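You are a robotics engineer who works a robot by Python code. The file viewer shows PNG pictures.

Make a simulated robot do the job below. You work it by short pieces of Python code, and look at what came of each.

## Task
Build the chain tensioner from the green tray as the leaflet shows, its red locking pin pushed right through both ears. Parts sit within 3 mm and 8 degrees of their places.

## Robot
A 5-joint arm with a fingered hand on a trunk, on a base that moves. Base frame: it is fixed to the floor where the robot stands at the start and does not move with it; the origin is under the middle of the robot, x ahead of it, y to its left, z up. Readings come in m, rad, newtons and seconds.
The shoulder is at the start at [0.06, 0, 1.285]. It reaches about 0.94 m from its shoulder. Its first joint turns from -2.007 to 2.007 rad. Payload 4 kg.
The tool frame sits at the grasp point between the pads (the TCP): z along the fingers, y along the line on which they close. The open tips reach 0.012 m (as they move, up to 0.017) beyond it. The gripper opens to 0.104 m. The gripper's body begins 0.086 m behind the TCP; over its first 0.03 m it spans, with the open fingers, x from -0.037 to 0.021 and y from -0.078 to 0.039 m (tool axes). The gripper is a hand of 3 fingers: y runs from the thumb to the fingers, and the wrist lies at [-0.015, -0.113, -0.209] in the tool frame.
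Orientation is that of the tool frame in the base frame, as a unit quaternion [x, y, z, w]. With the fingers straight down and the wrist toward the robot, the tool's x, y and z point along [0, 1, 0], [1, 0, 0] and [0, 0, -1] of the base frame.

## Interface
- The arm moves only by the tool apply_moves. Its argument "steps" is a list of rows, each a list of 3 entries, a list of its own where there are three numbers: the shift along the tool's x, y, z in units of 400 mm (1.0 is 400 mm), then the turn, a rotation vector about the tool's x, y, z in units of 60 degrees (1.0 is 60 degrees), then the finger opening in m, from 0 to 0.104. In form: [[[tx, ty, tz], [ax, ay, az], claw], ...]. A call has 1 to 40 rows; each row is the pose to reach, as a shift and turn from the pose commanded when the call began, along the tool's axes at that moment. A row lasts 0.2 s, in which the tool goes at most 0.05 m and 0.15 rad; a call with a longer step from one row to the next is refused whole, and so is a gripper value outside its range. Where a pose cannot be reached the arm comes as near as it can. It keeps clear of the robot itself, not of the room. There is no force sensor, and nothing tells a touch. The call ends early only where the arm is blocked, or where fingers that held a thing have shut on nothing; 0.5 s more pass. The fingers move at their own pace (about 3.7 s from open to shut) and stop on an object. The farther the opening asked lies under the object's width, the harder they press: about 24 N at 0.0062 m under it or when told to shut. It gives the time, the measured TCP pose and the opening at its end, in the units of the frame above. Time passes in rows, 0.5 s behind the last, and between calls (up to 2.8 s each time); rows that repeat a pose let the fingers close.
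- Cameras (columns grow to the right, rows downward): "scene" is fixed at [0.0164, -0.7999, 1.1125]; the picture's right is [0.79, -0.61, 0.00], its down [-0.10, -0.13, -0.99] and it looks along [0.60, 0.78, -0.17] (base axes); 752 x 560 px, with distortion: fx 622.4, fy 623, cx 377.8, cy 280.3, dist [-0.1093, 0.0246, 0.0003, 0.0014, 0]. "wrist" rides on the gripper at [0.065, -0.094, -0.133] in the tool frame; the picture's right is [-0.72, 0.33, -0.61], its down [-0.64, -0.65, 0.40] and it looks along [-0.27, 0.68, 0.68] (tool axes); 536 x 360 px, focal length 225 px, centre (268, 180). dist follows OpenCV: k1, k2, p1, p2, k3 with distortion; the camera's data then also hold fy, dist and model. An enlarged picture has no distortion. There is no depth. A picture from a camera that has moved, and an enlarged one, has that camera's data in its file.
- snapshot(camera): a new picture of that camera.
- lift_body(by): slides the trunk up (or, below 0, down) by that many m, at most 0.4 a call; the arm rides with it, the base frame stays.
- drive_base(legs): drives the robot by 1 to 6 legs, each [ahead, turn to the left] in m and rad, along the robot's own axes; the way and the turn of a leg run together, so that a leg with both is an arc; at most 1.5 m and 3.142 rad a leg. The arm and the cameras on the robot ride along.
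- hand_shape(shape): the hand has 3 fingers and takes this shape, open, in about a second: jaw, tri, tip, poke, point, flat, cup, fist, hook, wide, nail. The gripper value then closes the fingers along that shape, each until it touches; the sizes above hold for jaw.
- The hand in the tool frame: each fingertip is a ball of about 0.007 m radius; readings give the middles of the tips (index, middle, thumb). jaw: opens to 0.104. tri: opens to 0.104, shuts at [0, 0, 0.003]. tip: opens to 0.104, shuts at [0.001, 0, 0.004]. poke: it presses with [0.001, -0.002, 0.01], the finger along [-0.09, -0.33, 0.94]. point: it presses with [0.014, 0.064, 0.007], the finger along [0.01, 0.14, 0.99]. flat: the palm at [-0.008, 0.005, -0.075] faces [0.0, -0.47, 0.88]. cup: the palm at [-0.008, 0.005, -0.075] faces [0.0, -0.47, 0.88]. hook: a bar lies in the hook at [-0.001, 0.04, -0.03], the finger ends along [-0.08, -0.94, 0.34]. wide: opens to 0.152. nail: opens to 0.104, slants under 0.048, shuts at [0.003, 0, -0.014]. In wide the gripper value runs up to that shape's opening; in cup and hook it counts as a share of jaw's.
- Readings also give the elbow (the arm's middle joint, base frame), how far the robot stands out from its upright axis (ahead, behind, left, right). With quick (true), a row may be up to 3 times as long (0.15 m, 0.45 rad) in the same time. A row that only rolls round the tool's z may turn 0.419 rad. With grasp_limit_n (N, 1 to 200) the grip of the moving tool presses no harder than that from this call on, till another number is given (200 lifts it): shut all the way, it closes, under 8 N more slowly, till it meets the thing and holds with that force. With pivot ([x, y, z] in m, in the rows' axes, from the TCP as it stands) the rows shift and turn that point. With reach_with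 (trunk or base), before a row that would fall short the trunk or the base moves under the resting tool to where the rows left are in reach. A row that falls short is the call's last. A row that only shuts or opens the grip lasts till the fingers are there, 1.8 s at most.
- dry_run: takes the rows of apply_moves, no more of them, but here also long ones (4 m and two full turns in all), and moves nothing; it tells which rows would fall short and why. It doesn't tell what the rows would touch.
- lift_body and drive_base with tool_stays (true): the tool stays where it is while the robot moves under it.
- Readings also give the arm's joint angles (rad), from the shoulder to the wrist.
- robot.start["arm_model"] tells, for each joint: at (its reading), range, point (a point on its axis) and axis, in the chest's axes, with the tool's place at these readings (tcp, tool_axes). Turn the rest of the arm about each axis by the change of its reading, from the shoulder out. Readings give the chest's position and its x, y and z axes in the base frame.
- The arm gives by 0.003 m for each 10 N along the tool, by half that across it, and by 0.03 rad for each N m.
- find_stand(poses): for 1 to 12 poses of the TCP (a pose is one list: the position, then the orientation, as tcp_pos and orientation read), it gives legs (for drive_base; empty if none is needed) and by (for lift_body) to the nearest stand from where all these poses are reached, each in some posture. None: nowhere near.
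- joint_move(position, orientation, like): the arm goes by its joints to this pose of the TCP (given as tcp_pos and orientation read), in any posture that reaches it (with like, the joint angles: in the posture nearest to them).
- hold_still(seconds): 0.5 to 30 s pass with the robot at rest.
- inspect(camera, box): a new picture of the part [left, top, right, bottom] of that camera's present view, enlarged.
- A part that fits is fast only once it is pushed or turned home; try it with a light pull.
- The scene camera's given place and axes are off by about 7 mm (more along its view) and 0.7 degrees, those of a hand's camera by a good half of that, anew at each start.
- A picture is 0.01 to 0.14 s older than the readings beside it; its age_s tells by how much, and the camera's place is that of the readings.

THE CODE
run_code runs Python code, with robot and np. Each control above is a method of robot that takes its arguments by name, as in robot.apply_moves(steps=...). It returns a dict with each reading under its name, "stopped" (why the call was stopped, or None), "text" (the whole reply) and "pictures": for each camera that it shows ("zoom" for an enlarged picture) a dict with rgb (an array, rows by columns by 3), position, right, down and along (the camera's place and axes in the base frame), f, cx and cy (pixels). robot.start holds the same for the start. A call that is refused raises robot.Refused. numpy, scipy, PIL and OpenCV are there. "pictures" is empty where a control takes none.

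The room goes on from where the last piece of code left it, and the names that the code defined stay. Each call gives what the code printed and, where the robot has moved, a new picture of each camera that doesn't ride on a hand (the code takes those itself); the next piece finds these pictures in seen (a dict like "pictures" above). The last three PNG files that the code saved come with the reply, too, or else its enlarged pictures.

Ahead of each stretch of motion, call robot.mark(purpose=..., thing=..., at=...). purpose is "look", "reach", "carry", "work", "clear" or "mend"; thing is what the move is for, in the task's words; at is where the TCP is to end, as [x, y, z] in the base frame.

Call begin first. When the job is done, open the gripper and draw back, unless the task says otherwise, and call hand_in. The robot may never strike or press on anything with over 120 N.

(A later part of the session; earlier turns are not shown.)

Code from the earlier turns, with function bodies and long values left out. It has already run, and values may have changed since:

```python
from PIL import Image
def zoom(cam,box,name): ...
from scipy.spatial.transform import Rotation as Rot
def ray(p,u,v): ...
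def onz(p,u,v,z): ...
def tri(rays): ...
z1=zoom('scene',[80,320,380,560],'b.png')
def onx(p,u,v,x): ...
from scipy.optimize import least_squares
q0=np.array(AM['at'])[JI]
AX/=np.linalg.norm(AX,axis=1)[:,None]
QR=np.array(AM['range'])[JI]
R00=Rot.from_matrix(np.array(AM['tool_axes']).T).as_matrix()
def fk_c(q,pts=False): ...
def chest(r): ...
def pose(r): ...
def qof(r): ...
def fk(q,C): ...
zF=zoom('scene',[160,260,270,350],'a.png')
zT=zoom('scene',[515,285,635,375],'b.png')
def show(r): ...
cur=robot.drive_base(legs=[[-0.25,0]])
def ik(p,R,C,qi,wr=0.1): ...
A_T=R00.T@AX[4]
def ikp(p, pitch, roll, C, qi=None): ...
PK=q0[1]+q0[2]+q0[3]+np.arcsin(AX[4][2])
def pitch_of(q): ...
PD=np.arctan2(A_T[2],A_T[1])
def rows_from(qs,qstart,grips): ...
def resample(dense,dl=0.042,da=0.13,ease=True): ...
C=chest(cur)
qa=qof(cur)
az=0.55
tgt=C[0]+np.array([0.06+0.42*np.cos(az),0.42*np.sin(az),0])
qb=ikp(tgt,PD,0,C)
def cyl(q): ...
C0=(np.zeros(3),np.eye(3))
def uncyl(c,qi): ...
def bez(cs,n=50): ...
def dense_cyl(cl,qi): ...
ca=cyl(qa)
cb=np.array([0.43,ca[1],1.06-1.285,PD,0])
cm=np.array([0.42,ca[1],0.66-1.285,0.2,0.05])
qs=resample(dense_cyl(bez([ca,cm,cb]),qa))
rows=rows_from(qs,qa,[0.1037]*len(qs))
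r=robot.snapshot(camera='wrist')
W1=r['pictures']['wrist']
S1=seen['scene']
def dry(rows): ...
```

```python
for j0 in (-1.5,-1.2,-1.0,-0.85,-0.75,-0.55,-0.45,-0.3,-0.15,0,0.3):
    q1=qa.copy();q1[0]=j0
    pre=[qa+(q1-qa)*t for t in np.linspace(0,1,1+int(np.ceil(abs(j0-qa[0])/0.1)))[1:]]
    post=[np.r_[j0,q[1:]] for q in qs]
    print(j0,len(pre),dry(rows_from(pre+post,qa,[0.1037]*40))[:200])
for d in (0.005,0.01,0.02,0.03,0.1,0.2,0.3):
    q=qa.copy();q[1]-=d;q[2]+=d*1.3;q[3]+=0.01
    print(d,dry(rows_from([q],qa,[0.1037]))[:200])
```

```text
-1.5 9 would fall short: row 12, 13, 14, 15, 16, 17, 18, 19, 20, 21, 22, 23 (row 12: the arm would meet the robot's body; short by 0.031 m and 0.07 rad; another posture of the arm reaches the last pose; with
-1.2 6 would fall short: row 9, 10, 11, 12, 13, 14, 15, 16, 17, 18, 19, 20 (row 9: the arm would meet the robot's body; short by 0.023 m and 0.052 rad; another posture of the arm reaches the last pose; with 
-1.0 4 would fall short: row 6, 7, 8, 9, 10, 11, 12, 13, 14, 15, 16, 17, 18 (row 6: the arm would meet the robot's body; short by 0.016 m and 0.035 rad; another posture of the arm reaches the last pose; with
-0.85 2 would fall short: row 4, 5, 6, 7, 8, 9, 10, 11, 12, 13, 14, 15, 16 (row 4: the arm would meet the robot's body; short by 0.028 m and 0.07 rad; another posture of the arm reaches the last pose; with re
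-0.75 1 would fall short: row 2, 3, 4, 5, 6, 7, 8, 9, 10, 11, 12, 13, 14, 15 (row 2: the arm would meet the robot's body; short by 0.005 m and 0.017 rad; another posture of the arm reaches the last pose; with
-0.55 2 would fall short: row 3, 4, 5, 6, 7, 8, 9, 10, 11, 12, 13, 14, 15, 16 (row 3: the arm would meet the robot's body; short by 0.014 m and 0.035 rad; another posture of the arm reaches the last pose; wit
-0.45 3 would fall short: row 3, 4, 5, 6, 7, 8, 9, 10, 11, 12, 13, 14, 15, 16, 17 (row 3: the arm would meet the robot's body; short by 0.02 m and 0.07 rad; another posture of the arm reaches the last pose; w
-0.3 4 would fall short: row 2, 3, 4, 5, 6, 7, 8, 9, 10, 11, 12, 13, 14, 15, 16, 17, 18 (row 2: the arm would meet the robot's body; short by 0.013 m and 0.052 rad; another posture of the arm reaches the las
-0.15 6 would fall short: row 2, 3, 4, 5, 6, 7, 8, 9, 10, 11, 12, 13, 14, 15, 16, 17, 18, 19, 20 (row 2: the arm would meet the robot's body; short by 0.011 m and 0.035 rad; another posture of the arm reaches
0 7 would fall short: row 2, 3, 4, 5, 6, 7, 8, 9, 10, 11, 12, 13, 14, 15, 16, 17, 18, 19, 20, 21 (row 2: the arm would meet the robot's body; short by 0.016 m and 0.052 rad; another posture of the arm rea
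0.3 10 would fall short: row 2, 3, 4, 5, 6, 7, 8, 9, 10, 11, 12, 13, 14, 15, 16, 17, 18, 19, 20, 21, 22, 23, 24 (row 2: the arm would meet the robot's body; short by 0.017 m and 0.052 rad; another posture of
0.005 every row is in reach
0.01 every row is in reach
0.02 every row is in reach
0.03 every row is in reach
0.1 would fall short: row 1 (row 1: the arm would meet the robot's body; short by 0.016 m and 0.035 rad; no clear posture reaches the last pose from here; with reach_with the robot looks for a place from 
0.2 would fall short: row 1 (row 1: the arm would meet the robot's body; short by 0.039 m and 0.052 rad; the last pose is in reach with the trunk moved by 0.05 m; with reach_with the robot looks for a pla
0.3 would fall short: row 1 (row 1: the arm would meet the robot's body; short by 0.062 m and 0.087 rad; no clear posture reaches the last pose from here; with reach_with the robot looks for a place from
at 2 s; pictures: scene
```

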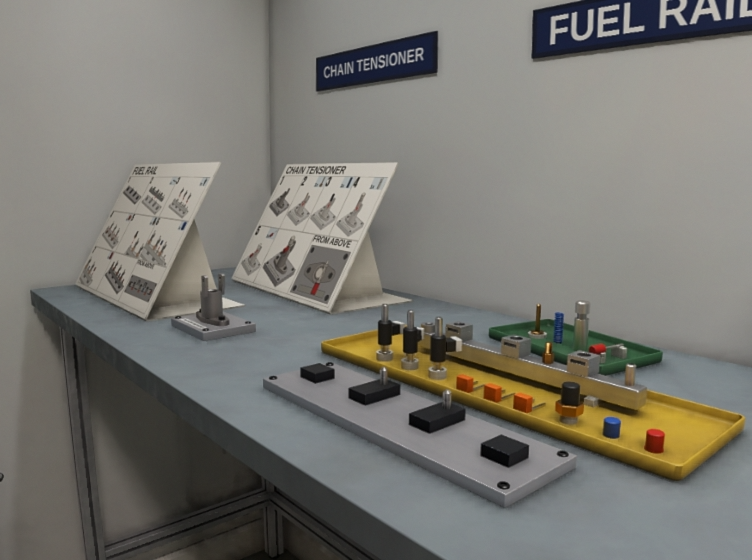

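```python
def jpath(wps,st=0.04):
    out=[]
    for a,b in zip(wps[:-1],wps[1:]):
        n=max(1,int(np.ceil(np.abs(b-a).max()/st)))
        out+=[a+(b-a)*t for t in np.linspace(0,1,n+1)[1:]]
    return out
def T(*ds,st=0.04):
    w=[qa]
    for d in ds:w.append(w[-1]+np.array(d))
    qq=jpath(w,st)
    print(ds,len(qq),dry(rows_from(qq,qa,[0.1037]*40))[:260])
T([0,-0.3,0,0,0],st=0.01)
T([0,-0.3,0,0,0],st=0.02)
T([0,0,0,0.3,0],[0,-0.3,0,0,0],st=0.05)
T([0,0,-0.3,0.3,0],[0,-0.3,0,0,0],st=0.05)
T([0,0,-0.3,0,0],[0,-0.3,0,0,0],st=0.05)
T([0,0,0.3,0,0],st=0.05)
T([0,-0.3,0,0.3,0],st=0.05)
T([-0.5,0,0,0,0],[0,-0.6,0,0.3,0],st=0.05)
T([-0.6,-0.6,0.5,0.3,0],st=0.05)
```

```text
([0, -0.3, 0, 0, 0],) 30 would fall short: row 4, 5, 6, 7, 8, 9, 10, 11, 12, 13, 14, 15, 16, 17, 18, 19, 20, 21, 22, 23, 24, 25, 26, 27, 28, 29, 30 (row 4: the arm would meet the robot's body; short by 0.008 m and 0.017 rad; no clear posture reaches the last pose from here; with reach
([0, -0.3, 0, 0, 0],) 15 would fall short: row 2, 3, 4, 5, 6, 7, 8, 9, 10, 11, 12, 13, 14, 15 (row 2: the arm would meet the robot's body; short by 0.008 m and 0.017 rad; no clear posture reaches the last pose from here; with reach_with the robot looks for a place from which the rows 
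([0, 0, 0, 0.3, 0], [0, -0.3, 0, 0, 0]) 13 would fall short: row 8, 9, 10, 11, 12, 13 (row 8: the arm would meet the robot's body; short by 0.018 m and 0.017 rad; the last pose is in reach with the trunk moved by -0.1 m; with reach_with the robot looks for a place from which the rows are in reach)
([0, 0, -0.3, 0.3, 0], [0, -0.3, 0, 0, 0]) 13 would fall short: row 8, 9, 10, 11, 12, 13 (row 8: the arm would meet the robot's body; short by 0.016 m and 0.017 rad; the last pose is in reach with the trunk moved by -0.05 m; with reach_with the robot looks for a place from which the rows are in reach)
([0, 0, -0.3, 0, 0], [0, -0.3, 0, 0, 0]) 12 would fall short: row 7, 8, 9, 10, 11, 12 (row 7: the arm would meet the robot's body; short by 0.013 m and 0.017 rad; the last pose is in reach with the trunk moved by -0.5 m; with reach_with the robot looks for a place from which the rows are in reach)
([0, 0, 0.3, 0, 0],) 6 every row is in reach
([0, -0.3, 0, 0.3, 0],) 7 would fall short: row 1, 2, 3, 4, 5, 6, 7 (row 1: the arm would meet the robot's body; short by 0.011 m and 0.0 rad; the last pose is in reach with the trunk moved by -0.1 m; with reach_with the robot looks for a place from which the rows are in reach)
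([-0.5, 0, 0, 0, 0], [0, -0.6, 0, 0.3, 0]) 23 would fall short: row 16, 17, 18, 19, 20, 21, 22, 23 (row 16: the arm would meet the robot's body; short by 0.021 m and 0.017 rad; the last pose is in reach with the trunk moved by -0.05 m; with reach_with the robot looks for a place from which the rows are in
([-0.6, -0.6, 0.5, 0.3, 0],) 13 would fall short: row 1, 2, 3, 4, 5, 6, 7, 8, 9, 10, 11, 12, 13 (row 1: the arm would meet the robot's body; short by 0.004 m and 0.0 rad; the last pose is in reach with the trunk moved by -0.05 m; with reach_with the robot looks for a place from which the row
at 2 s; pictures: scene
```

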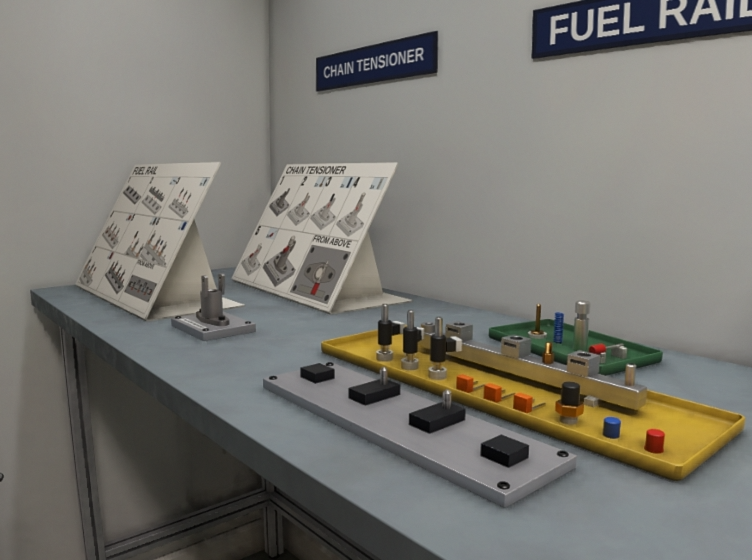

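```python
import re
def first_short(qq,qs0=None):
    t=dry(rows_from(qq,qa if qs0 is None else qs0,[0.1037]*40))
    m=re.search(r'row (\d+)',t)
    return (None,t) if 'short' not in t else (int(m.group(1))-1,t[t.find('('):][:90])
for j0 in (-1.95,-1.85,-1.75,-1.65,-1.55,-1.4,-1.25,-1.1,-0.9):
    q1=qa.copy();q1[0]=j0;q1[3]+=0.05
    pre=jpath([qa,q1],0.13)
    q2=q1+np.array([0,-1.2,1.2,0.4,0])
    qq=pre+jpath([q1,q2],0.05)
    i,t=first_short(qq);print(j0,None if i is None else qq[i],t)
```

```text
-1.95 [-1.6902  2.59    0.918  -1.971   0.099 ] (row 8: the arm would meet the robot's body; short by 0.032 m and 0.105 rad; no clear post
-1.85 [-1.6102  2.59    0.918  -1.971   0.099 ] (row 8: the arm would meet the robot's body; short by 0.009 m and 0.035 rad; another postu
-1.75 [-1.6279  2.59    0.918  -1.9666  0.099 ] (row 8: the arm would meet the robot's body; short by 0.013 m and 0.052 rad; another postu
-1.65 [-1.65   2.59   0.918 -1.961  0.099] (row 8: the arm would meet the robot's body; short by 0.02 m and 0.07 rad; another posture
-1.55 [-1.55   2.29   1.218 -1.861  0.099] (row 13: the arm would meet the robot's body; short by 0.007 m and 0.0 rad; another postur
-1.4 [-1.4    2.29   1.218 -1.861  0.099] (row 12: the arm would meet the robot's body; short by 0.005 m and 0.0 rad; another postur
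-1.25 [-1.25    2.24    1.268  -1.8443  0.099 ] (row 12: the arm would meet the robot's body; short by 0.013 m and 0.017 rad; another post
-1.1 [-1.1     2.34    1.168  -1.8777  0.099 ] (row 9: the arm would meet the robot's body; short by 0.009 m and 0.017 rad; another postu
-0.9 [-0.9    2.44   1.068 -1.911  0.099] (row 5: the arm would meet the robot's body; short by 0.011 m and 0.017 rad; another postu
at 2 s; pictures: scene
```

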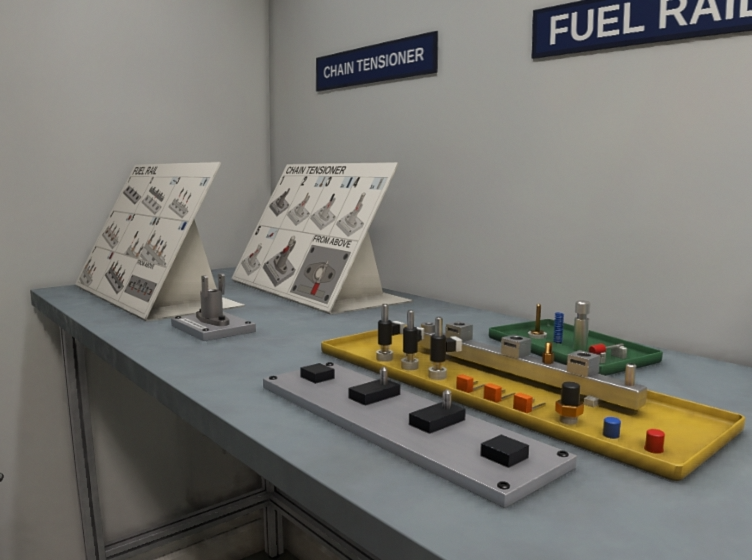

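```python
for j0 in np.arange(-1.58,-1.1,0.04):
    q1=qa.copy();q1[0]=j0;q1[3]+=0.05
    pre=jpath([qa,q1],0.13)
    q2=q1+np.array([0,-0.2,0.2,0.1,0]);q3=q1+np.array([0,-0.6,0.6,0.2,0])
    qq=pre+jpath([q1,q2],0.1)+jpath([q2,q3],0.015)
    i,t=first_short(qq);print(round(j0,2),None if i is None else qq[i],t)
# other side
q1=qa+np.array([0,0.1,0,0.1,0]);q2=q1.copy();q2[0]=0.6
qq=jpath([qa,q1,q2],0.05);i,t=first_short(qq);print(qq[i],t)
def quat(R):return [float(x) for x in Rot.from_matrix(R).as_quat()]
Cs=(np.array([0.07,-0.24,1.15]),np.eye(3))
ps=[]
for p_ in ([0.775,-0.225,0.92],[0.40,0.13,0.96]):
    q=ikp(np.array(p_),PD,0,Cs);print(q);pp,RR=fk(q,Cs);ps.append(list(map(float,pp))+quat(RR))
print(robot.find_stand(poses=ps)['text'])
```

```text
-1.58 [-1.58    2.3011  1.2069 -1.8388  0.099 ] (row 17: the arm would meet the robot's body; short by 0.005 m and 0.0 rad; the last pose 
-1.54 [-1.54    2.3011  1.2069 -1.8388  0.099 ] (row 16: the arm would meet the robot's body; short by 0.004 m and 0.0 rad; the last pose 
-1.5 [-1.5     2.3011  1.2069 -1.8388  0.099 ] (row 16: the arm would meet the robot's body; short by 0.004 m and 0.0 rad; the last pose 
-1.46 [-1.46    2.3011  1.2069 -1.8388  0.099 ] (row 16: the arm would meet the robot's body; short by 0.004 m and 0.0 rad; the last pose 
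-1.42 [-1.42    2.2863  1.2217 -1.8351  0.099 ] (row 16: the arm would meet the robot's body; short by 0.007 m and 0.0 rad; the last pose 
-1.38 [-1.38    2.2863  1.2217 -1.8351  0.099 ] (row 16: the arm would meet the robot's body; short by 0.006 m and 0.0 rad; the last pose 
-1.34 [-1.34    2.2863  1.2217 -1.8351  0.099 ] (row 16: the arm would meet the robot's body; short by 0.005 m and 0.0 rad; the last pose 
-1.3 [-1.3     2.2863  1.2217 -1.8351  0.099 ] (row 15: the arm would meet the robot's body; short by 0.003 m and 0.0 rad; the last pose 
-1.26 [-1.26    2.2715  1.2365 -1.8314  0.099 ] (row 16: the arm would meet the robot's body; short by 0.005 m and 0.0 rad; the last pose 
-1.22 [-1.22    2.2715  1.2365 -1.8314  0.099 ] (row 16: the arm would meet the robot's body; short by 0.003 m and 0.0 rad; the last pose 
-1.18 [-1.18    2.3011  1.2069 -1.8388  0.099 ] (row 14: the arm would meet the robot's body; short by 0.004 m and 0.0 rad; the last pose 
-1.14 [-1.14    2.3307  1.1773 -1.8462  0.099 ] (row 11: the arm would meet the robot's body; short by 0.004 m and 0.0 rad; the last pose 
[-0.651   2.6233  0.918  -1.9777  0.099 ] (row 1: the arm would meet the robot's body; short by 0.012 m and 0.035 rad; no clear post
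[-0.0001  0.7773  1.6238  0.0947  0.    ]
[-0.9076  0.3131  2.3234 -0.1407  0.    ]
legs: None
by: None
at 2 s; pictures: scene
```

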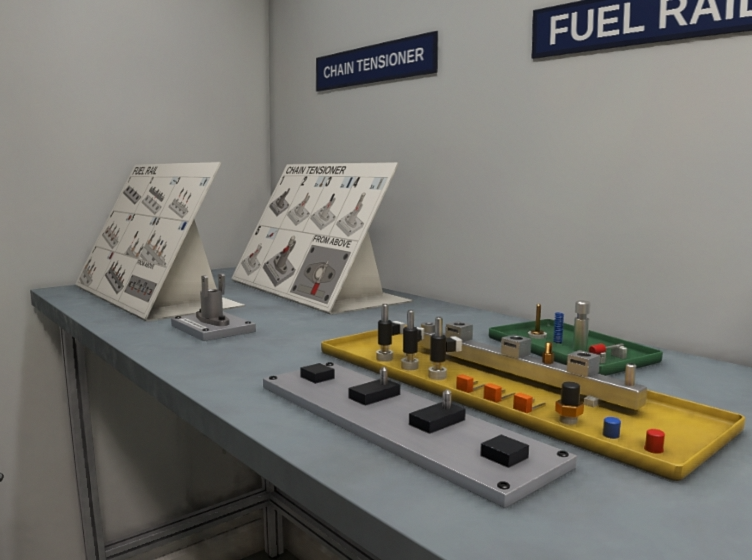

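```python
robot.mark(purpose='reach',thing='brass spring guide in the green tray (line the base up with the tray)',at=[-0.41,0.08,0.617])
cur=robot.drive_base(legs=[[0,1.2],[-0.28,0]]); show(cur)
r=robot.snapshot(camera='wrist');W2=r['pictures']['wrist'];Image.fromarray(W2['rgb']).resize((1072,720),Image.LANCZOS).save('a.png')
C=chest(cur);qa=qof(cur)
qb=uncyl(np.array([0.43,0.35,1.08-1.285,PD,0]),np.array([-0.3,0.37,2.4,-0.3,0]));print(qb)
for t in np.linspace(0,1,9):print(fk(qa+(qb-qa)*t,C)[0])
```

```text
{'stopped': None, 'clock': 7.2, 'tcp_pos': [-0.4187, 0.0768, 0.6154], 'orientation': [-0.099, 0.872, 0.467, -0.109], 'gripper_width': 0.1037, 'fingertips': [[0.0052, 0.0578, 0.0034], [-0.0112, 0.0597, 0.0038], [0.0003, -0.0588, 0.0018]], 'joint angles': [-0.651, 2.592, 0.0, 0.916, 0.0, -2.009, 0.099], 'robot x, y, heading': [-0.342, -0.2537, 1.193], 'chest position': [-0.3443, -0.2546, 1.2855], 'stands out': [0.329, 0.286, 0.326, 0.326]}
[-0.3152  0.3044  2.4166 -0.2252  0.    ]
[-0.4175  0.0763  0.6156]
[-0.4309  0.1888  0.6323]
[-0.431   0.2816  0.6738]
[-0.4195  0.3484  0.7346]
[-0.3994  0.3848  0.808 ]
[-0.3746  0.3893  0.8864]
[-0.3489  0.3625  0.9624]
[-0.3261  0.3079  1.0291]
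[-0.3094  0.2311  1.0808]
at 7 s; pictures: scene, a.png
```

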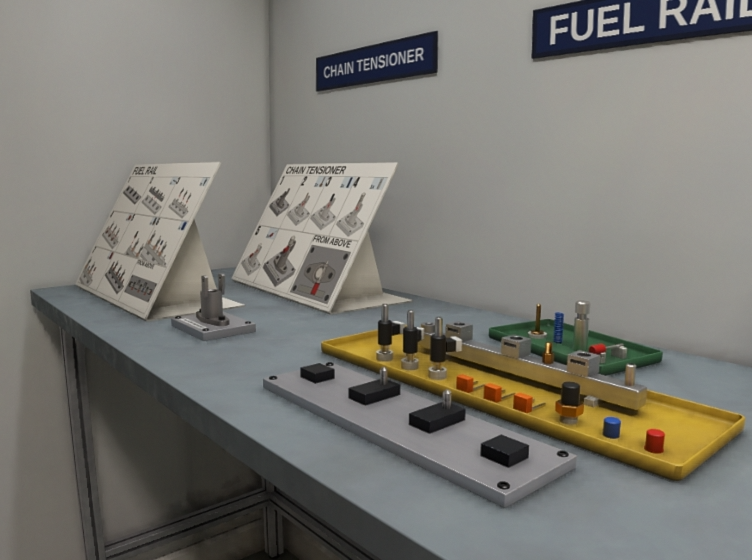

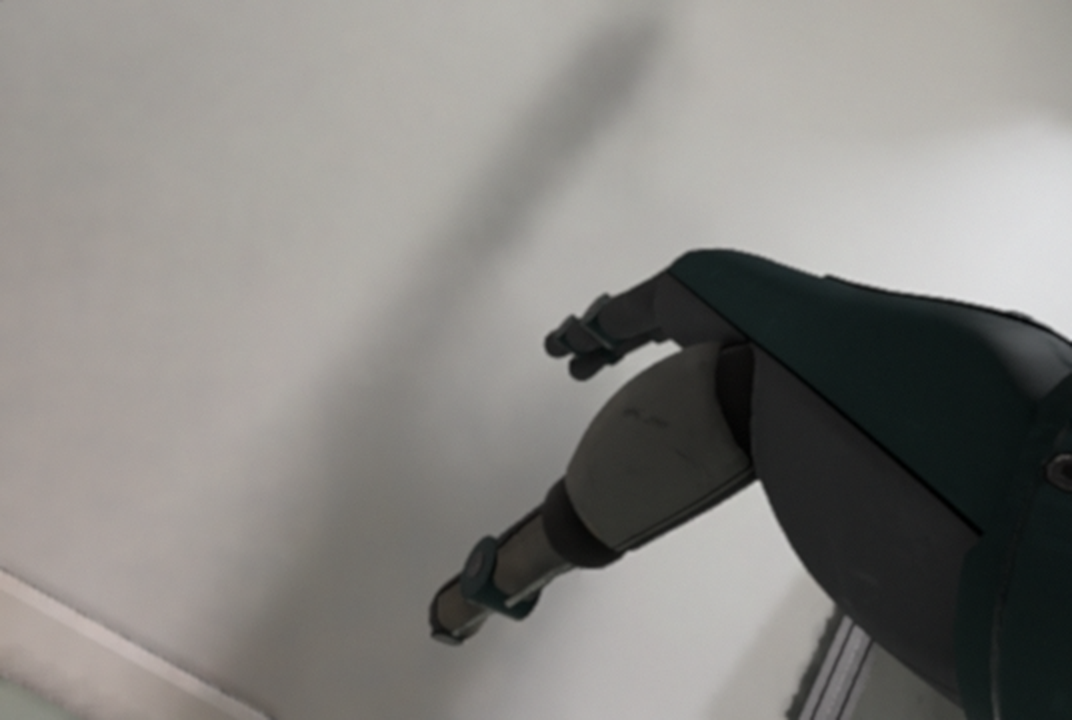

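```python
qb=uncyl(np.array([0.42,0.68,1.07-1.285,PD,0]),np.array([-0.6,0.37,2.4,-0.3,0]));print(qb)
pp,RR=fk(qb,C)
robot.mark(purpose='reach',thing='brass spring guide in the green tray (raise the hand over the bench)',at=list(map(float,pp)))
def q7(q):return [float(x) for x in (q[0],q[1],0,q[2],0,q[3],q[4])]
try:
    cur=robot.joint_move(position=list(map(float,pp)),orientation=quat(RR),like=q7(qb));print(cur['text'])
except robot.Refused as e:print('refused',e)
```

```text
[-0.6443  0.319   2.4484 -0.2716  0.    ]
refused it found no way there; nothing moved
at 7 s; pictures: scene
```

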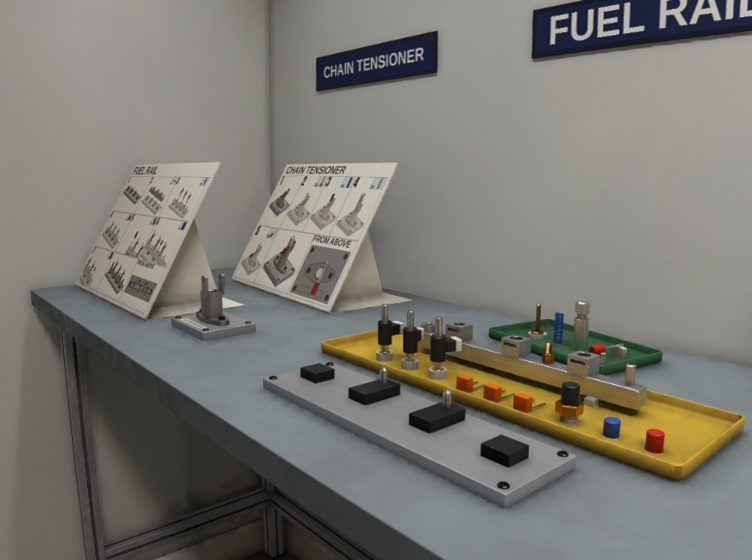

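```python
import time
t0=time.time()
def clear(q):
    t=dry(rows_from([q],qa,[0.1037]))
    if 'every row' in t:return 'O'
    if 'another posture' in t:return 'o'
    if 'trunk moved' in t:return 't'
    if 'no clear' in t:return 'x'
    return '?'
j1s=np.arange(2.7,1.25,-0.1)
print('     ',' '.join('%.1f'%j for j in j1s))
for j0 in (-1.9,-1.6,-1.3,-1.0,-0.65,-0.3,0):
    print('%5.2f'%j0,'   '.join(clear(np.array([j0,j1,1.0,-1.5,0.1])) for j1 in j1s),time.time()-t0)
    if time.time()-t0>100:break
```

```text
2.7 2.6 2.5 2.4 2.3 2.2 2.1 2.0 1.9 1.8 1.7 1.6 1.5 1.4 1.3
-1.90 t   x   x   o   o   t   t   x   x   x   x   x   x   x   x 2.087980270385742
-1.60 t   x   x   o   t   t   o   t   t   o   o   o   o   o   o 3.4237420558929443
-1.30 x   o   O   o   o   t   t   t   t   o   o   o   o   o   o 4.693050861358643
-1.00 t   o   O   t   t   t   t   t   t   o   o   o   o   o   o 6.01155686378479
-0.65 x   O   t   t   t   t   t   o   o   o   o   o   o   o   o 7.349771738052368
-0.30 x   t   t   t   t   t   o   o   o   o   o   o   o   o   o 8.642649412155151
 0.00 t   t   t   t   t   o   o   o   o   o   o   o   o   o   o 9.896955490112305
at 7 s; pictures: scene
```

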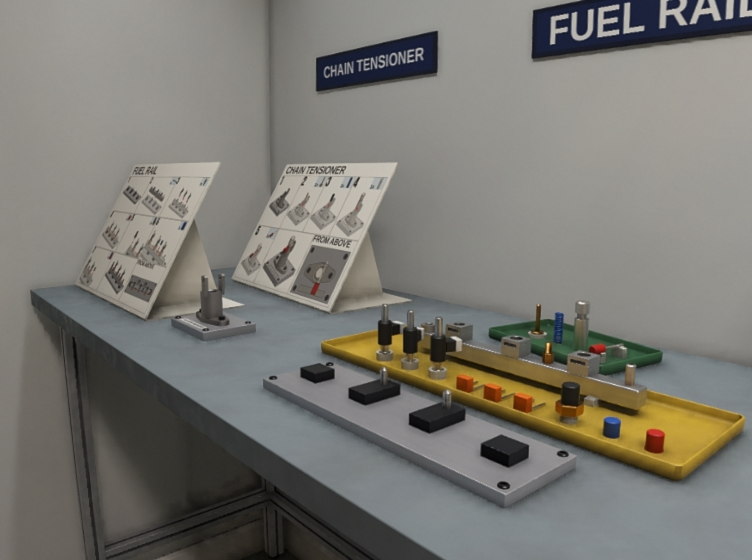

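```python
t0=time.time()
j1s=np.arange(2.68,1.69,-0.03)
print('     ',' '.join('%d'%round(j*100) for j in j1s))
for j0 in np.arange(-1.95,-0.95,0.05):
    print('%5.2f '%j0,'   '.join({'O':'O','o':'o'}.get(clear(np.array([j0,j1,1.0,-1.5,0.1])),'.') for j1 in j1s))
    if time.time()-t0>100:break
```

```text
268 265 262 259 256 253 250 247 244 241 238 235 232 229 226 223 220 217 214 211 208 205 202 199 196 193 190 187 184 181 178 175 172 169
-1.95  .   .   .   .   .   .   .   .   .   .   o   o   o   o   .   .   .   .   .   .   .   .   .   .   .   .   .   .   .   .   .   .   .   .
-1.90  .   .   .   .   .   .   .   .   .   .   o   o   o   o   .   .   .   .   .   .   .   .   .   .   .   .   .   .   .   .   .   .   .   .
-1.85  .   .   .   .   .   .   .   .   .   o   o   o   o   .   .   .   .   .   .   .   .   .   .   .   .   .   .   o   o   o   o   o   o   o
-1.80  .   .   .   .   .   .   .   .   .   o   o   o   o   .   .   .   .   .   .   .   .   .   .   .   .   .   .   o   o   o   o   o   o   o
-1.75  .   .   .   .   .   .   .   .   .   o   o   o   o   .   .   .   .   .   .   .   .   .   .   .   .   .   .   o   o   o   o   o   o   o
-1.70  .   .   .   .   .   .   .   .   o   o   o   o   o   .   .   .   .   .   .   o   .   .   .   .   .   .   .   o   o   o   o   o   o   o
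-1.65  .   .   .   .   .   .   .   .   o   o   o   o   o   .   .   .   .   .   .   o   .   .   .   .   .   .   .   o   o   o   o   o   o   o
-1.60  .   .   .   .   .   .   .   .   o   o   o   o   o   .   .   .   .   .   .   o   .   .   .   .   .   .   .   o   o   o   o   o   o   o
-1.55  .   .   .   o   o   o   o   o   o   o   o   o   o   .   .   .   .   .   .   o   .   .   .   .   .   .   .   o   o   o   o   o   o   o
-1.50  .   .   .   o   o   o   o   o   o   o   o   o   o   .   .   .   .   .   .   o   .   .   .   .   .   .   .   o   o   o   o   o   o   o
-1.45  .   .   .   o   o   o   o   o   o   o   o   o   o   .   .   .   .   .   .   o   .   .   .   .   .   .   .   o   o   o   o   o   o   o
-1.40  .   .   .   o   o   o   O   o   o   o   o   o   o   .   .   .   .   .   .   .   .   .   .   .   .   .   .   o   o   o   o   o   o   o
-1.35  .   .   .   o   o   O   O   o   o   o   o   o   o   .   .   .   .   .   .   .   .   .   .   .   .   .   .   o   o   o   o   o   o   o
-1.30  .   .   .   o   o   O   O   o   o   o   o   o   o   .   .   .   .   .   .   .   .   .   .   .   .   .   .   o   o   o   o   o   o   o
-1.25  .   .   .   o   o   O   O   o   o   o   o   o   o   o   .   .   .   .   .   .   o   .   .   .   .   .   .   .   o   o   o   o   o   o
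-1.20  .   .   .   o   o   O   O   O   o   o   o   o   o   o   .   .   .   .   .   .   .   .   .   .   .   .   .   .   o   o   o   o   o   o
-1.15  .   .   .   o   o   O   O   O   o   o   o   o   .   .   .   .   .   .   .   .   .   .   .   .   .   .   .   .   o   o   o   o   o   o
-1.10  .   .   .   o   O   O   O   O   o   o   o   .   .   .   .   .   .   .   .   .   .   .   .   .   .   .   .   .   o   o   o   o   o   o
-1.05  .   .   .   o   O   O   O   O   O   o   .   .   .   .   .   .   .   .   .   .   .   .   .   .   .   .   .   .   o   o   o   o   o   o
-1.00  .   .   .   o   O   O   O   O   O   .   .   .   .   .   .   .   .   .   .   .   .   .   .   .   .   .   .   o   o   o   o   o   o   o
at 7 s; pictures: scene
```

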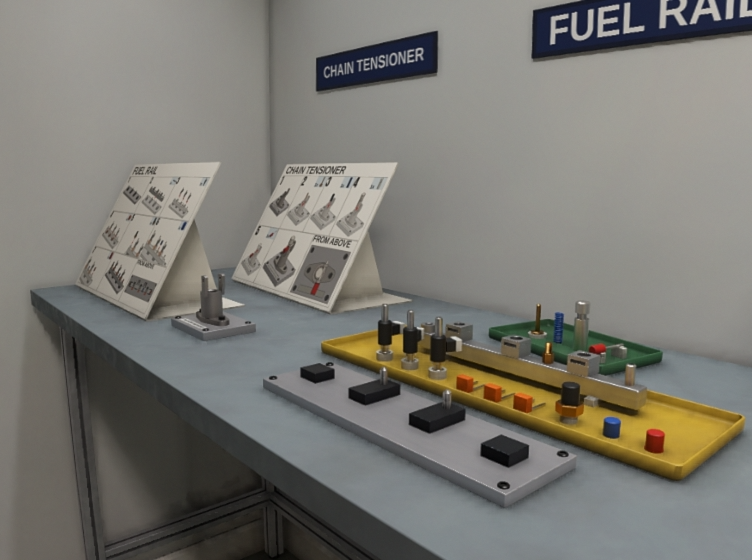

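```python
for qb in ([-0.65,0.9,2.3,-1.0,0.02],[-0.65,1.27,2.2,-1.4,0.03],[-0.65,1.63,2.0,-1.7,0.04],[-0.65,1.9,1.7,-1.85,0.05]):
    qb=np.array(qb);pp,RR=fk(qb,C)
    robot.mark(purpose='reach',thing='brass spring guide in the green tray (raise the hand over the bench)',at=list(map(float,pp)))
    try:
        cur=robot.joint_move(position=list(map(float,pp)),orientation=quat(RR),like=q7(qb));print(cur['text']);break
    except robot.Refused as e:print(qb,'refused',e)
```

```text
[-0.65  0.9   2.3  -1.    0.02] refused it found no way there; nothing moved
[-0.65  1.27  2.2  -1.4   0.03] refused it found no way there; nothing moved
[-0.65  1.63  2.   -1.7   0.04] refused it found no way there; nothing moved
[-0.65  1.9   1.7  -1.85  0.05] refused it found no way there; nothing moved
at 7 s; pictures: scene
```

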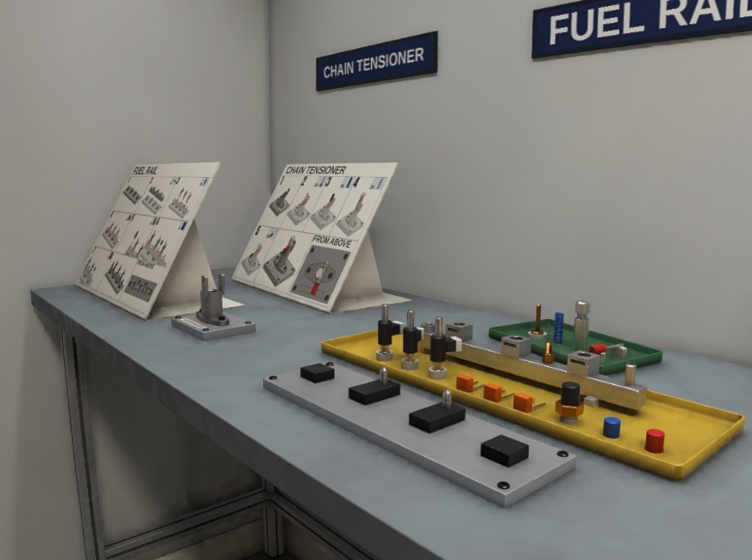

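```python
ca=cyl(qa)
cb=np.array([0.43,ca[1],1.07-1.285,PD,0])
cm=np.array([0.44,ca[1],0.66-1.285,0.2,0.05])
qs=resample(dense_cyl(bez([ca,cm,cb]),qa),dl=0.03)
robot.mark(purpose='reach',thing='brass spring guide in the green tray (raise the hand over the bench)',at=list(map(float,fk(qs[-1],C)[0])))
cur=robot.apply_moves(steps=rows_from(qs,qa,[0.1037]*40));print(cur['text'])
```

```text
clock: 7.8
tcp_pos: [-0.4204, 0.0825, 0.6177]
orientation: [-0.101, 0.874, 0.464, -0.108]
gripper_width: 0.1039
shape: jaw
fingertips: [[0.0052, 0.0578, 0.0034], [-0.0112, 0.0597, 0.0038], [0.0003, -0.0588, 0.0018]]
joint angles: [-0.653, 2.567, 0.0, 0.946, 0.0, -2.005, 0.094]
elbow: [-0.3626, -0.0499, 0.9784]
out of reach, approached as far as the arm can: row 1 (row 1: the arm would meet the robot's body; short by 0.006 m and 0.017 rad)
joints allow a turn about the tool's z of: [0.0, 0.0]
trunk travel left (down, up): [-0.798, 0.192]
robot x, y, heading: [-0.3419, -0.2536, 1.193]
stands out: [0.334, 0.286, 0.326, 0.326]
chest position: [-0.3453, -0.253, 1.2856]
chest axes: [[0.3703, 0.9289, -0.0002], [-0.9289, 0.3703, -0.0003], [-0.0002, 0.0002, 1.0]]
at 8 s; pictures: scene
```

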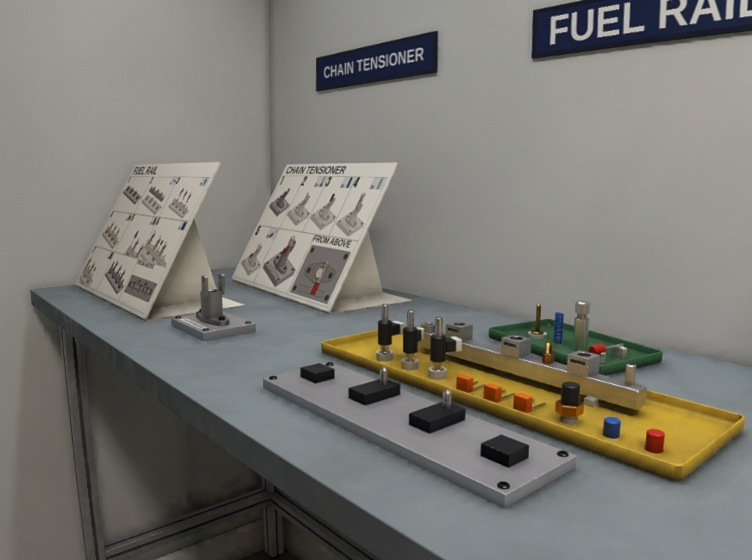

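```python
qa=qof(cur);C=chest(cur)
T([0,-0.3,0.3,0.1,0],st=0.01)
t0=time.time()
j1s=np.arange(2.70,1.75,-0.03)
print('     ',' '.join('%d'%round(j*100) for j in j1s))
for j0 in np.arange(-1.95,1.96,0.1):
    print('%5.2f '%j0,'   '.join({'O':'O','o':'o'}.get(clear(np.array([j0,j1,0.55,-1.2,0.1])),'.') for j1 in j1s))
    if time.time()-t0>150:break
```

```text
([0, -0.3, 0.3, 0.1, 0],) 31 would fall short: row 2, 3, 4, 5, 6, 7, 8, 9, 10, 11, 12, 13, 14, 15, 16, 17, 18, 19, 20, 21, 22, 23, 24, 25, 26, 27, 28, 29, 30, 31 (row 2: the arm would meet the robot's body; short by 0.005 m and 0.0 rad; no clear posture reaches the last pose from here; wi
      270 267 264 261 258 255 252 249 246 243 240 237 234 231 228 225 222 219 216 213 210 207 204 201 198 195 192 189 186 183 180 177
-1.95  .   .   .   .   o   o   o   o   o   o   o   o   o   o   .   .   .   .   .   .   .   .   .   .   .   .   .   .   .   .   .   .
-1.85  .   .   .   .   o   o   o   o   o   o   o   o   o   .   .   .   .   .   .   .   o   .   .   .   .   .   .   .   o   o   o   o
-1.75  .   .   .   .   o   o   o   o   o   o   o   o   o   .   .   .   .   .   .   .   .   .   .   .   .   .   .   o   o   o   o   o
-1.65  .   .   .   .   o   o   o   o   o   o   o   o   o   .   .   .   .   .   .   .   .   .   .   .   .   .   .   o   o   o   o   o
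-1.55  .   .   .   .   o   o   o   o   o   o   o   o   o   .   .   .   .   .   .   .   .   .   .   .   .   .   .   o   o   o   o   o
-1.45  .   .   .   .   o   o   o   o   o   o   o   o   o   .   .   .   .   .   .   .   .   .   .   .   .   .   .   o   o   o   o   o
-1.35  .   .   .   .   o   o   o   o   o   o   o   o   o   .   .   .   .   .   .   .   o   .   .   .   .   .   .   .   o   o   o   o
-1.25  .   .   .   .   o   o   o   o   o   o   o   o   o   o   .   .   .   .   .   .   .   .   .   .   .   .   .   .   o   o   o   o
-1.15  .   .   .   .   o   o   o   o   o   o   o   o   .   .   .   .   .   .   .   .   .   .   .   .   .   .   .   .   .   o   o   o
-1.05  .   .   .   .   o   o   o   o   o   o   .   .   .   .   .   .   .   .   .   .   .   .   .   .   .   .   .   .   o   o   o   o
-0.95  .   .   .   .   o   o   o   o   o   .   .   .   .   .   .   .   .   .   .   .   .   .   .   .   .   .   o   o   o   o   o   o
-0.85  .   .   .   .   o   o   o   .   .   .   .   .   .   .   .   .   .   .   .   .   .   .   .   .   o   o   o   o   o   o   o   o
-0.75  .   .   .   .   o   o   .   .   .   .   .   .   .   .   .   .   .   .   .   .   .   .   .   o   o   o   o   o   o   o   o   o
-0.65  .   .   .   .   o   .   .   .   .   .   .   .   .   .   .   .   .   .   .   .   .   o   o   o   o   o   o   o   o   o   o   o
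-0.55  .   .   .   .   .   .   .   .   .   .   .   .   .   .   .   .   .   .   .   .   o   o   o   o   o   o   o   o   o   o   o   o
-0.45  .   .   .   .   .   .   .   .   .   .   .   .   .   .   .   .   .   .   .   o   o   o   o   o   o   o   o   o   o   o   o   o
-0.35  .   .   .   .   .   .   .   .   .   .   .   .   .   .   .   .   .   .   .   o   o   o   o   o   o   o   o   o   o   o   o   o
-0.25  .   .   .   .   .   .   .   .   .   .   .   .   .   .   .   .   .   .   o   o   o   o   o   o   o   o   o   o   o   o   o   o
-0.15  .   .   .   .   .   .   .   .   .   .   .   .   .   .   .   .   .   .   o   o   o   o   o   o   o   o   o   o   o   o   o   o
-0.05  .   .   .   .   .   .   .   .   .   .   .   .   .   .   .   .   .   o   o   o   o   o   o   o   o   o   o   o   o   o   o   o
 0.05  .   .   .   .   .   .   .   .   .   .   .   .   .   .   .   .   .   .   o   o   o   o   o   o   o   o   o   o   o   o   o   o
 0.15  .   .   .   .   .   .   .   .   .   .   .   .   .   .   .   .   .   .   o   o   o   o   o   o   o   o   o   o   o   o   o   o
 0.25  .   .   .   .   .   .   .   .   .   .   .   .   .   .   .   .   .   .   o   o   o   o   o   o   o   o   o   o   o   o   o   o
 0.35  .   .   .   .   .   .   .   .   .   .   .   .   .   .   .   .   .   .   .   o   o   o   o   o   o   o   o   o   o   o   o   o
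 0.45  .   .   .   .   .   .   .   .   .   .   .   .   .   .   .   .   .   .   .   .   o   o   o   o   o   o   o   o   o   o   o   o
 0.55  .   .   .   .   .   .   .   .   .   .   .   .   .   .   .   .   .   .   .   .   .   o   o   o   o   o   o   o   o   o   o   o
 0.65  .   .   .   .   o   .   .   .   .   .   .   .   .   .   .   .   .   .   .   .   .   .   o   o   o   o   o   o   o   o   o   o
 0.75  .   .   .   .   o   o   .   .   .   .   .   .   .   .   .   .   .   .   .   .   .   .   .   o   o   o   o   o   o   o   o   o
 0.85  .   .   .   .   o   o   o   .   .   .   .   .   .   .   .   .   .   .   .   .   .   .   .   .   o   o   o   o   o   o   o   o
 0.95  .   .   .   .   o   o   .   .   .   .   .   .   .   .   .   .   .   .   .   .   .   .   o   o   o   o   o   o   o   o   o   o
 1.05  .   .   .   .   o   .   .   .   .   .   .   .   .   .   .   .   .   .   .   .   .   o   o   o   o   o   o   o   o   o   o   o
 1.15  .   .   .   .   .   .   .   .   .   .   .   .   .   .   .   .   .   .   .   .   o   o   o   o   o   o   o   o   o   o   o   o
 1.25  .   .   .   .   .   .   .   .   .   .   .   .   .   .   .   .   .   .   .   .   o   o   o   o   o   o   o   o   o   o   o   o
 1.35  .   .   .   .   .   .   .   .   .   .   .   .   .   .   .   .   .   .   .   o   o   o   o   o   o   o   o   o   o   o   o   o
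 1.45  .   .   .   .   .   .   .   .   .   .   .   .   .   .   .   .   .   .   .   o   o   o   o   o   o   o   o   o   o   o   o   o
 1.55  .   .   .   .   .   .   .   .   .   .   .   .   .   .   .   .   .   .   .   o   o   o   o   o   o   o   o   o   o   o   o   o
 1.65  .   .   .   .   .   .   .   .   .   .   .   .   .   .   .   .   .   .   o   o   o   o   o   o   o   o   o   o   o   o   o   o
 1.75  .   .   .   .   .   .   .   .   .   .   .   .   .   .   .   .   .   .   .   o   o   o   o   o   o   o   o   o   o   o   o   o
 1.85  .   .   .   .   .   .   .   .   .   .   .   .   .   .   .   .   .   .   .   o   o   o   o   o   o   o   o   o   o   o   o   o
 1.95  .   .   .   .   .   .   .   .   .   .   .   .   .   .   .   .   .   .   .   .   o   o   o   o   o   o   o   o   o   o   o   o
at 8 s; pictures: scene
```

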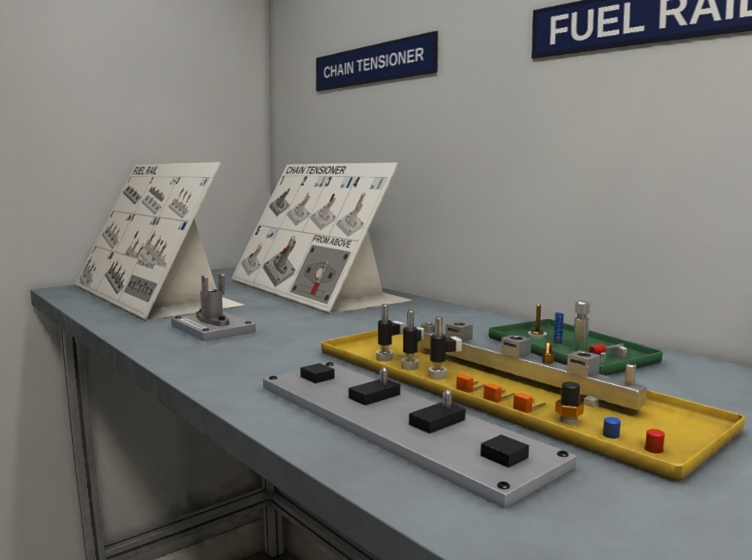

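```python
zY1=zoom('scene',[310,290,490,400],'a.png')
zY2=zoom('scene',[470,290,680,440],'b.png')
Image.fromarray(z1['rgb'][200:560,0:300]).resize((900,1080),Image.LANCZOS).save('c.png')
```

```text
at 8 s; pictures: a.png, b.png, c.png
```

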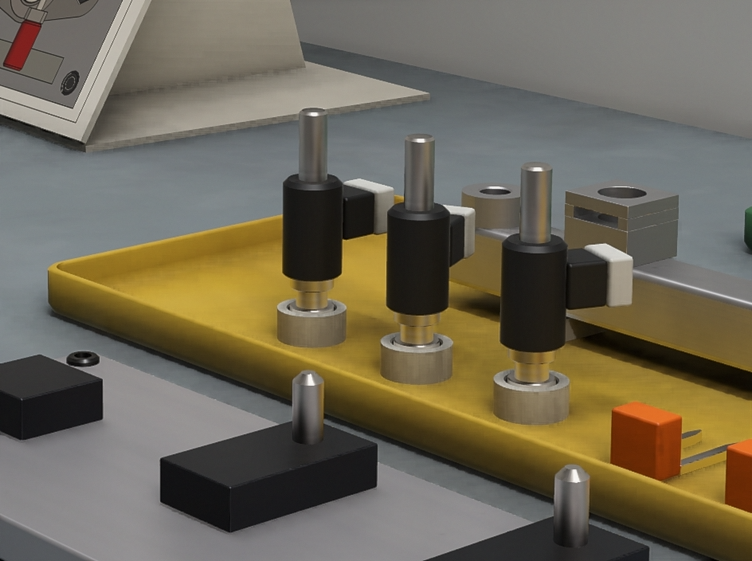

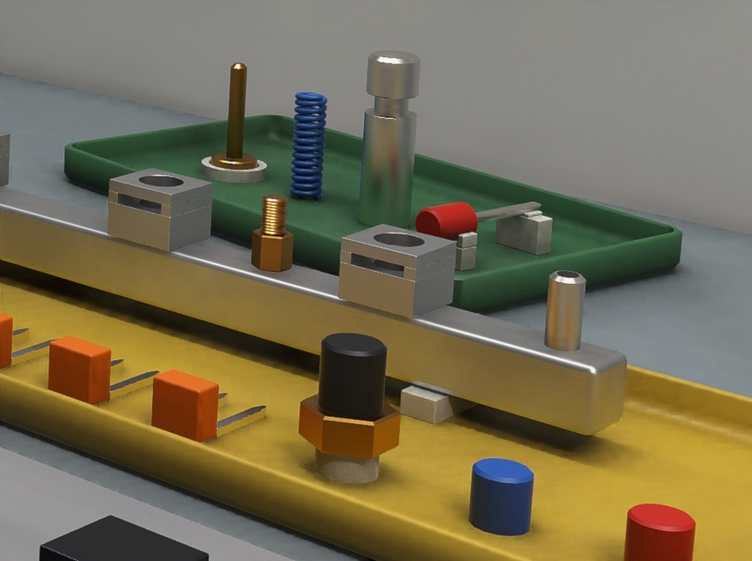

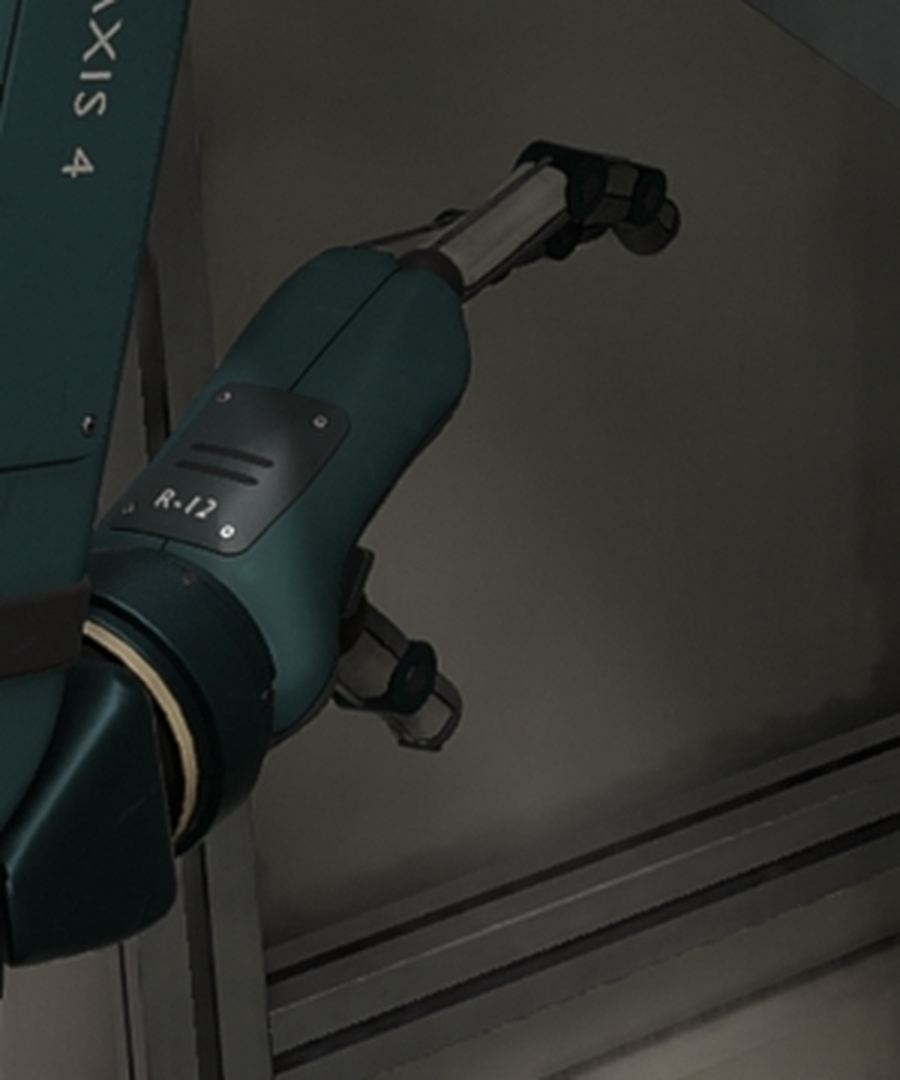

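```python
ZT=0.867
def hgt(p,uv,xy):
    o,d=ray(p,*uv);t=((xy[:2]-o[:2])@d[:2])/(d[:2]@d[:2]);return (o+t*d)[2]
def col(nm,p,b,ts,z=ZT+0.003):
    X=onz(p,*b,z);print(nm,X,[round(hgt(p,t,X),4) for t in ts]);return X
col('inj1',zY1,(311,336),[(313,112)]);col('inj2',zY1,(417,373),[(420,138)]);col('inj3',zY1,(530,412),[(536,167)])
for nm,q in [('yt1',(322,351)),('yt2',(680,479)),('yt3',(744,430)),('gt1',(490,338)),('gt2',(603,378)),('gt3',(662,362)),('leafCT',(331,312)),('leafCT2',(411,301)),('leafCT3',(232,280)),('leafFR',(146,319)),('leafFR2',(245,305)),('fp1',(264,387)),('fp2',(505,505)),('fp3',(575,468))]:print(nm,onz(S1,*q,ZT))
X=col('railblock',zY2,(437,421),[(437,397)])
for nm,q in [('rail end bottom',(595,433)),('rail end top',(597,368)),('cup3 b',(415,316)),('cup3 t',(417,258)),('cup2 b',(168,251)),('cup2t',(170,194))]:print(nm,onx(zY2,*q,X[0]+0.012))
for nm,q in [('inlet',(566,274)),('stud',(275,198))]:print(nm,onx(zY2,*q,X[0]+0.023))
print('cup1',onx(zY1,629,207,X[0]+0.012),'boss',onx(zY1,492,190,X[0]+0.023))
col('sensor',zY2,(347,472),[(353,343)])
G=col('guide',zT,(137,314),[(137,298),(138,286),(146,120)])
SP=col('spring',zT,(265,354),[(272,177)])
PL=col('plunger',zT,(403,398),[(413,207),(417,172),(420,103)])
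X=col('cradle2',zT,(678,454),[(680,397),(678,371)])
X=col('cradle1',zT,(541,483),[(542,447),(543,426)])
a=onz(zF,103,413,ZT);b=onz(zF,634,443,ZT);c=onz(zF,305,503,ZT);FC=(a+b)/2
print('fixture',a,c,b,FC,[round(hgt(zF,t,FC),4) for t in [(362,368),(360,342),(352,192),(358,120),(358,94)]])
def dia(p,u1,u2,v,X):
    o,d1=ray(p,u1,v);_,d2=ray(p,u2,v);return np.arccos(d1@d2)*np.linalg.norm(X-o)
print('dia guide rod',dia(zT,128,157,200,G),'base',dia(zT,96,180,290,G),'spring',dia(zT,241,298,265,SP),'plunger',dia(zT,363,455,290,PL),'neck',dia(zT,385,445,195,PL),'barrel',dia(zF,287,419,195,FC))
```

```text
inj1 [ 0.5157 -0.1721  0.87  ] [np.float64(0.9436)]
inj2 [ 0.5171 -0.2226  0.87  ] [np.float64(0.9438)]
inj3 [ 0.5188 -0.2712  0.87  ] [np.float64(0.9435)]
yt1 [ 0.4751 -0.0811  0.867 ]
yt2 [ 0.4983 -0.5876  0.867 ]
yt3 [ 0.6464 -0.5813  0.867 ]
gt1 [ 0.7161 -0.1791  0.867 ]
gt2 [ 0.6813 -0.3974  0.867 ]
gt3 [ 0.8028 -0.4116  0.867 ]
leafCT [0.626  0.1228 0.867 ]
leafCT2 [0.8059 0.1093 0.867 ]
leafCT3 [0.6324 0.5581 0.867 ]
leafFR [0.3364 0.272  0.867 ]
leafFR2 [0.5288 0.2748 0.867 ]
fp1 [ 0.3378 -0.168   0.867 ]
fp2 [ 0.3556 -0.5206  0.867 ]
fp3 [ 0.4488 -0.5182  0.867 ]
railblock [ 0.5812 -0.45    0.87  ] [np.float64(0.8777)]
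rail end bottom [ 0.5932 -0.4939  0.8769]
rail end top [ 0.5932 -0.493   0.8966]
cup3 b [ 0.5932 -0.4326  0.8965]
cup3 t [ 0.5932 -0.4321  0.9153]
cup2 b [ 0.5932 -0.3346  0.8942]
cup2t [ 0.5932 -0.3345  0.9148]
inlet [ 0.6042 -0.4754  0.9187]
stud [ 0.6042 -0.3701  0.9193]
cup1 [ 0.5932 -0.2368  0.9135] boss [ 0.6042 -0.1607  0.9029]
sensor [ 0.5254 -0.4569  0.87  ] [np.float64(0.9088)]
guide [ 0.7725 -0.2245  0.87  ] [np.float64(0.8741), np.float64(0.8772), np.float64(0.9198)]
spring [ 0.7662 -0.2674  0.87  ] [np.float64(0.9137)]
plunger [ 0.7594 -0.3104  0.87  ] [np.float64(0.9153), np.float64(0.9236), np.float64(0.9397)]
cradle2 [ 0.7687 -0.3736  0.87  ] [np.float64(0.8829), np.float64(0.8887)]
cradle1 [ 0.7258 -0.3672  0.87  ] [np.float64(0.878), np.float64(0.8826)]
fixture [0.3539 0.1916 0.867 ] [0.3608 0.0716 0.867 ] [0.4507 0.0758 0.867 ] [0.4023 0.1337 0.867 ] [np.float64(0.883), np.float64(0.89), np.float64(0.9298), np.float64(0.9487), np.float64(0.9555)]
dia guide rod 0.007071770745062545 base 0.020464377903654365 spring 0.013237861708898008 plunger 0.020277759377739738 neck 0.013231335386454605 barrel 0.033439300836693275
at 8 s; pictures: none, as the robot has not moved
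```

```python
def mkq(j0,j1,j2,pitch,roll):return np.array([j0,j1,j2,pitch+PK-j1-j2,roll])
qW=mkq(-1.25,2.29,0.045,np.radians(-45),np.pi/2);print(qW,fk_c(qW,True)[2],cyl(qW))
qm=np.array([-1.2,2.56,0.6,-1.8,0.9])
qs=resample(bez([qa,qm,qW],80))
for q in qs:print(q)
print(robot.dry_run(steps=rows_from(qs,qa,[0.1037]*40))['text'])
print(fk(qW,C))
for j0 in (-1.2,-1.22,-1.24,-1.26,-1.28,-1.3,-1.35,-1.4,-1.5,-1.6,-1.7,-1.8,-1.9,-1.95):
    print(j0,''.join(clear(mkq(j0,j1,0.045,0.1,1.57)) for j1 in np.arange(2.33,2.255,-0.005)))
```

```text
[-1.25    2.29    0.045  -1.5496  1.5708] [[ 0.06   -0.0001 -0.0999]
 [ 0.06   -0.0001  0.0001]
 [ 0.1328  0.2189 -0.2516]
 [ 0.2217  0.4864 -0.47  ]
 [ 0.2373  0.5333 -0.4205]] [ 0.6692  1.3026 -0.2929 -0.7854  1.5708]
[-0.6804  2.5665  0.9283 -1.9946  0.1347]
[-0.7337  2.5644  0.8919 -1.9734  0.2163]
[-0.7972  2.5598  0.8444 -1.9463  0.3184]
[-0.8572  2.553   0.7946 -1.9186  0.4203]
[-0.9135  2.5438  0.7426 -1.8903  0.5219]
[-0.9659  2.5322  0.6884 -1.8613  0.6232]
[-1.0142  2.5183  0.6319 -1.8317  0.7239]
[-1.0583  2.5019  0.5733 -1.8016  0.824 ]
[-1.0978  2.4833  0.513  -1.7712  0.9224]
[-1.1316  2.4632  0.4534 -1.7416  1.0158]
[-1.1602  2.4418  0.3946 -1.7128  1.1044]
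[-1.1841  2.4194  0.3365 -1.6849  1.1888]
[-1.2039  2.3961  0.2791 -1.6576  1.2691]
[-1.22    2.3719  0.2223 -1.6309  1.346 ]
[-1.2326  2.347   0.1662 -1.6049  1.4195]
[-1.2422  2.3214  0.1107 -1.5794  1.4899]
[-1.2478  2.3005  0.0668 -1.5595  1.5443]
[-1.25    2.29    0.045  -1.5496  1.5708]
would fall short: row 14, 15, 16, 17, 18 (row 14: the arm would meet the robot's body; short by 0.004 m and 0.017 rad; the last pose is in reach with the trunk moved by -0.1 m; with reach_with the robot looks for a place from which the rows are in reach)
fingertips at the last pose, as now bent (base frame): [[-0.843, 0.254, 1.024], [-0.852, 0.263, 1.013], [-0.867, 0.153, 0.97]]
(array([-0.8568,  0.2064,  0.9925]), array([[ 0.5406,  0.1891, -0.8197],
       [-0.4554,  0.8851, -0.0962],
       [ 0.7073,  0.4254,  0.5646]]))
-1.2 tttttttttttttttt
-1.22 ooooooooottttttt
-1.24 ooooooootttoottt
-1.26 ooooooootttoottt
-1.28 oooooootttootttt
-1.3 ooooootttoottttt
-1.35 oooootttootttttt
-1.4 ooootttoottttttt
-1.5 ooottoottttttttt
-1.6 ttttootttttttttt
-1.7 tttttoottttttttt
-1.8 ttttttootttttttt
-1.9 xxxxxxxxxxxxxxxx
-1.95 xxxxxxxxxxxxxxxx
at 8 s; pictures: scene
```

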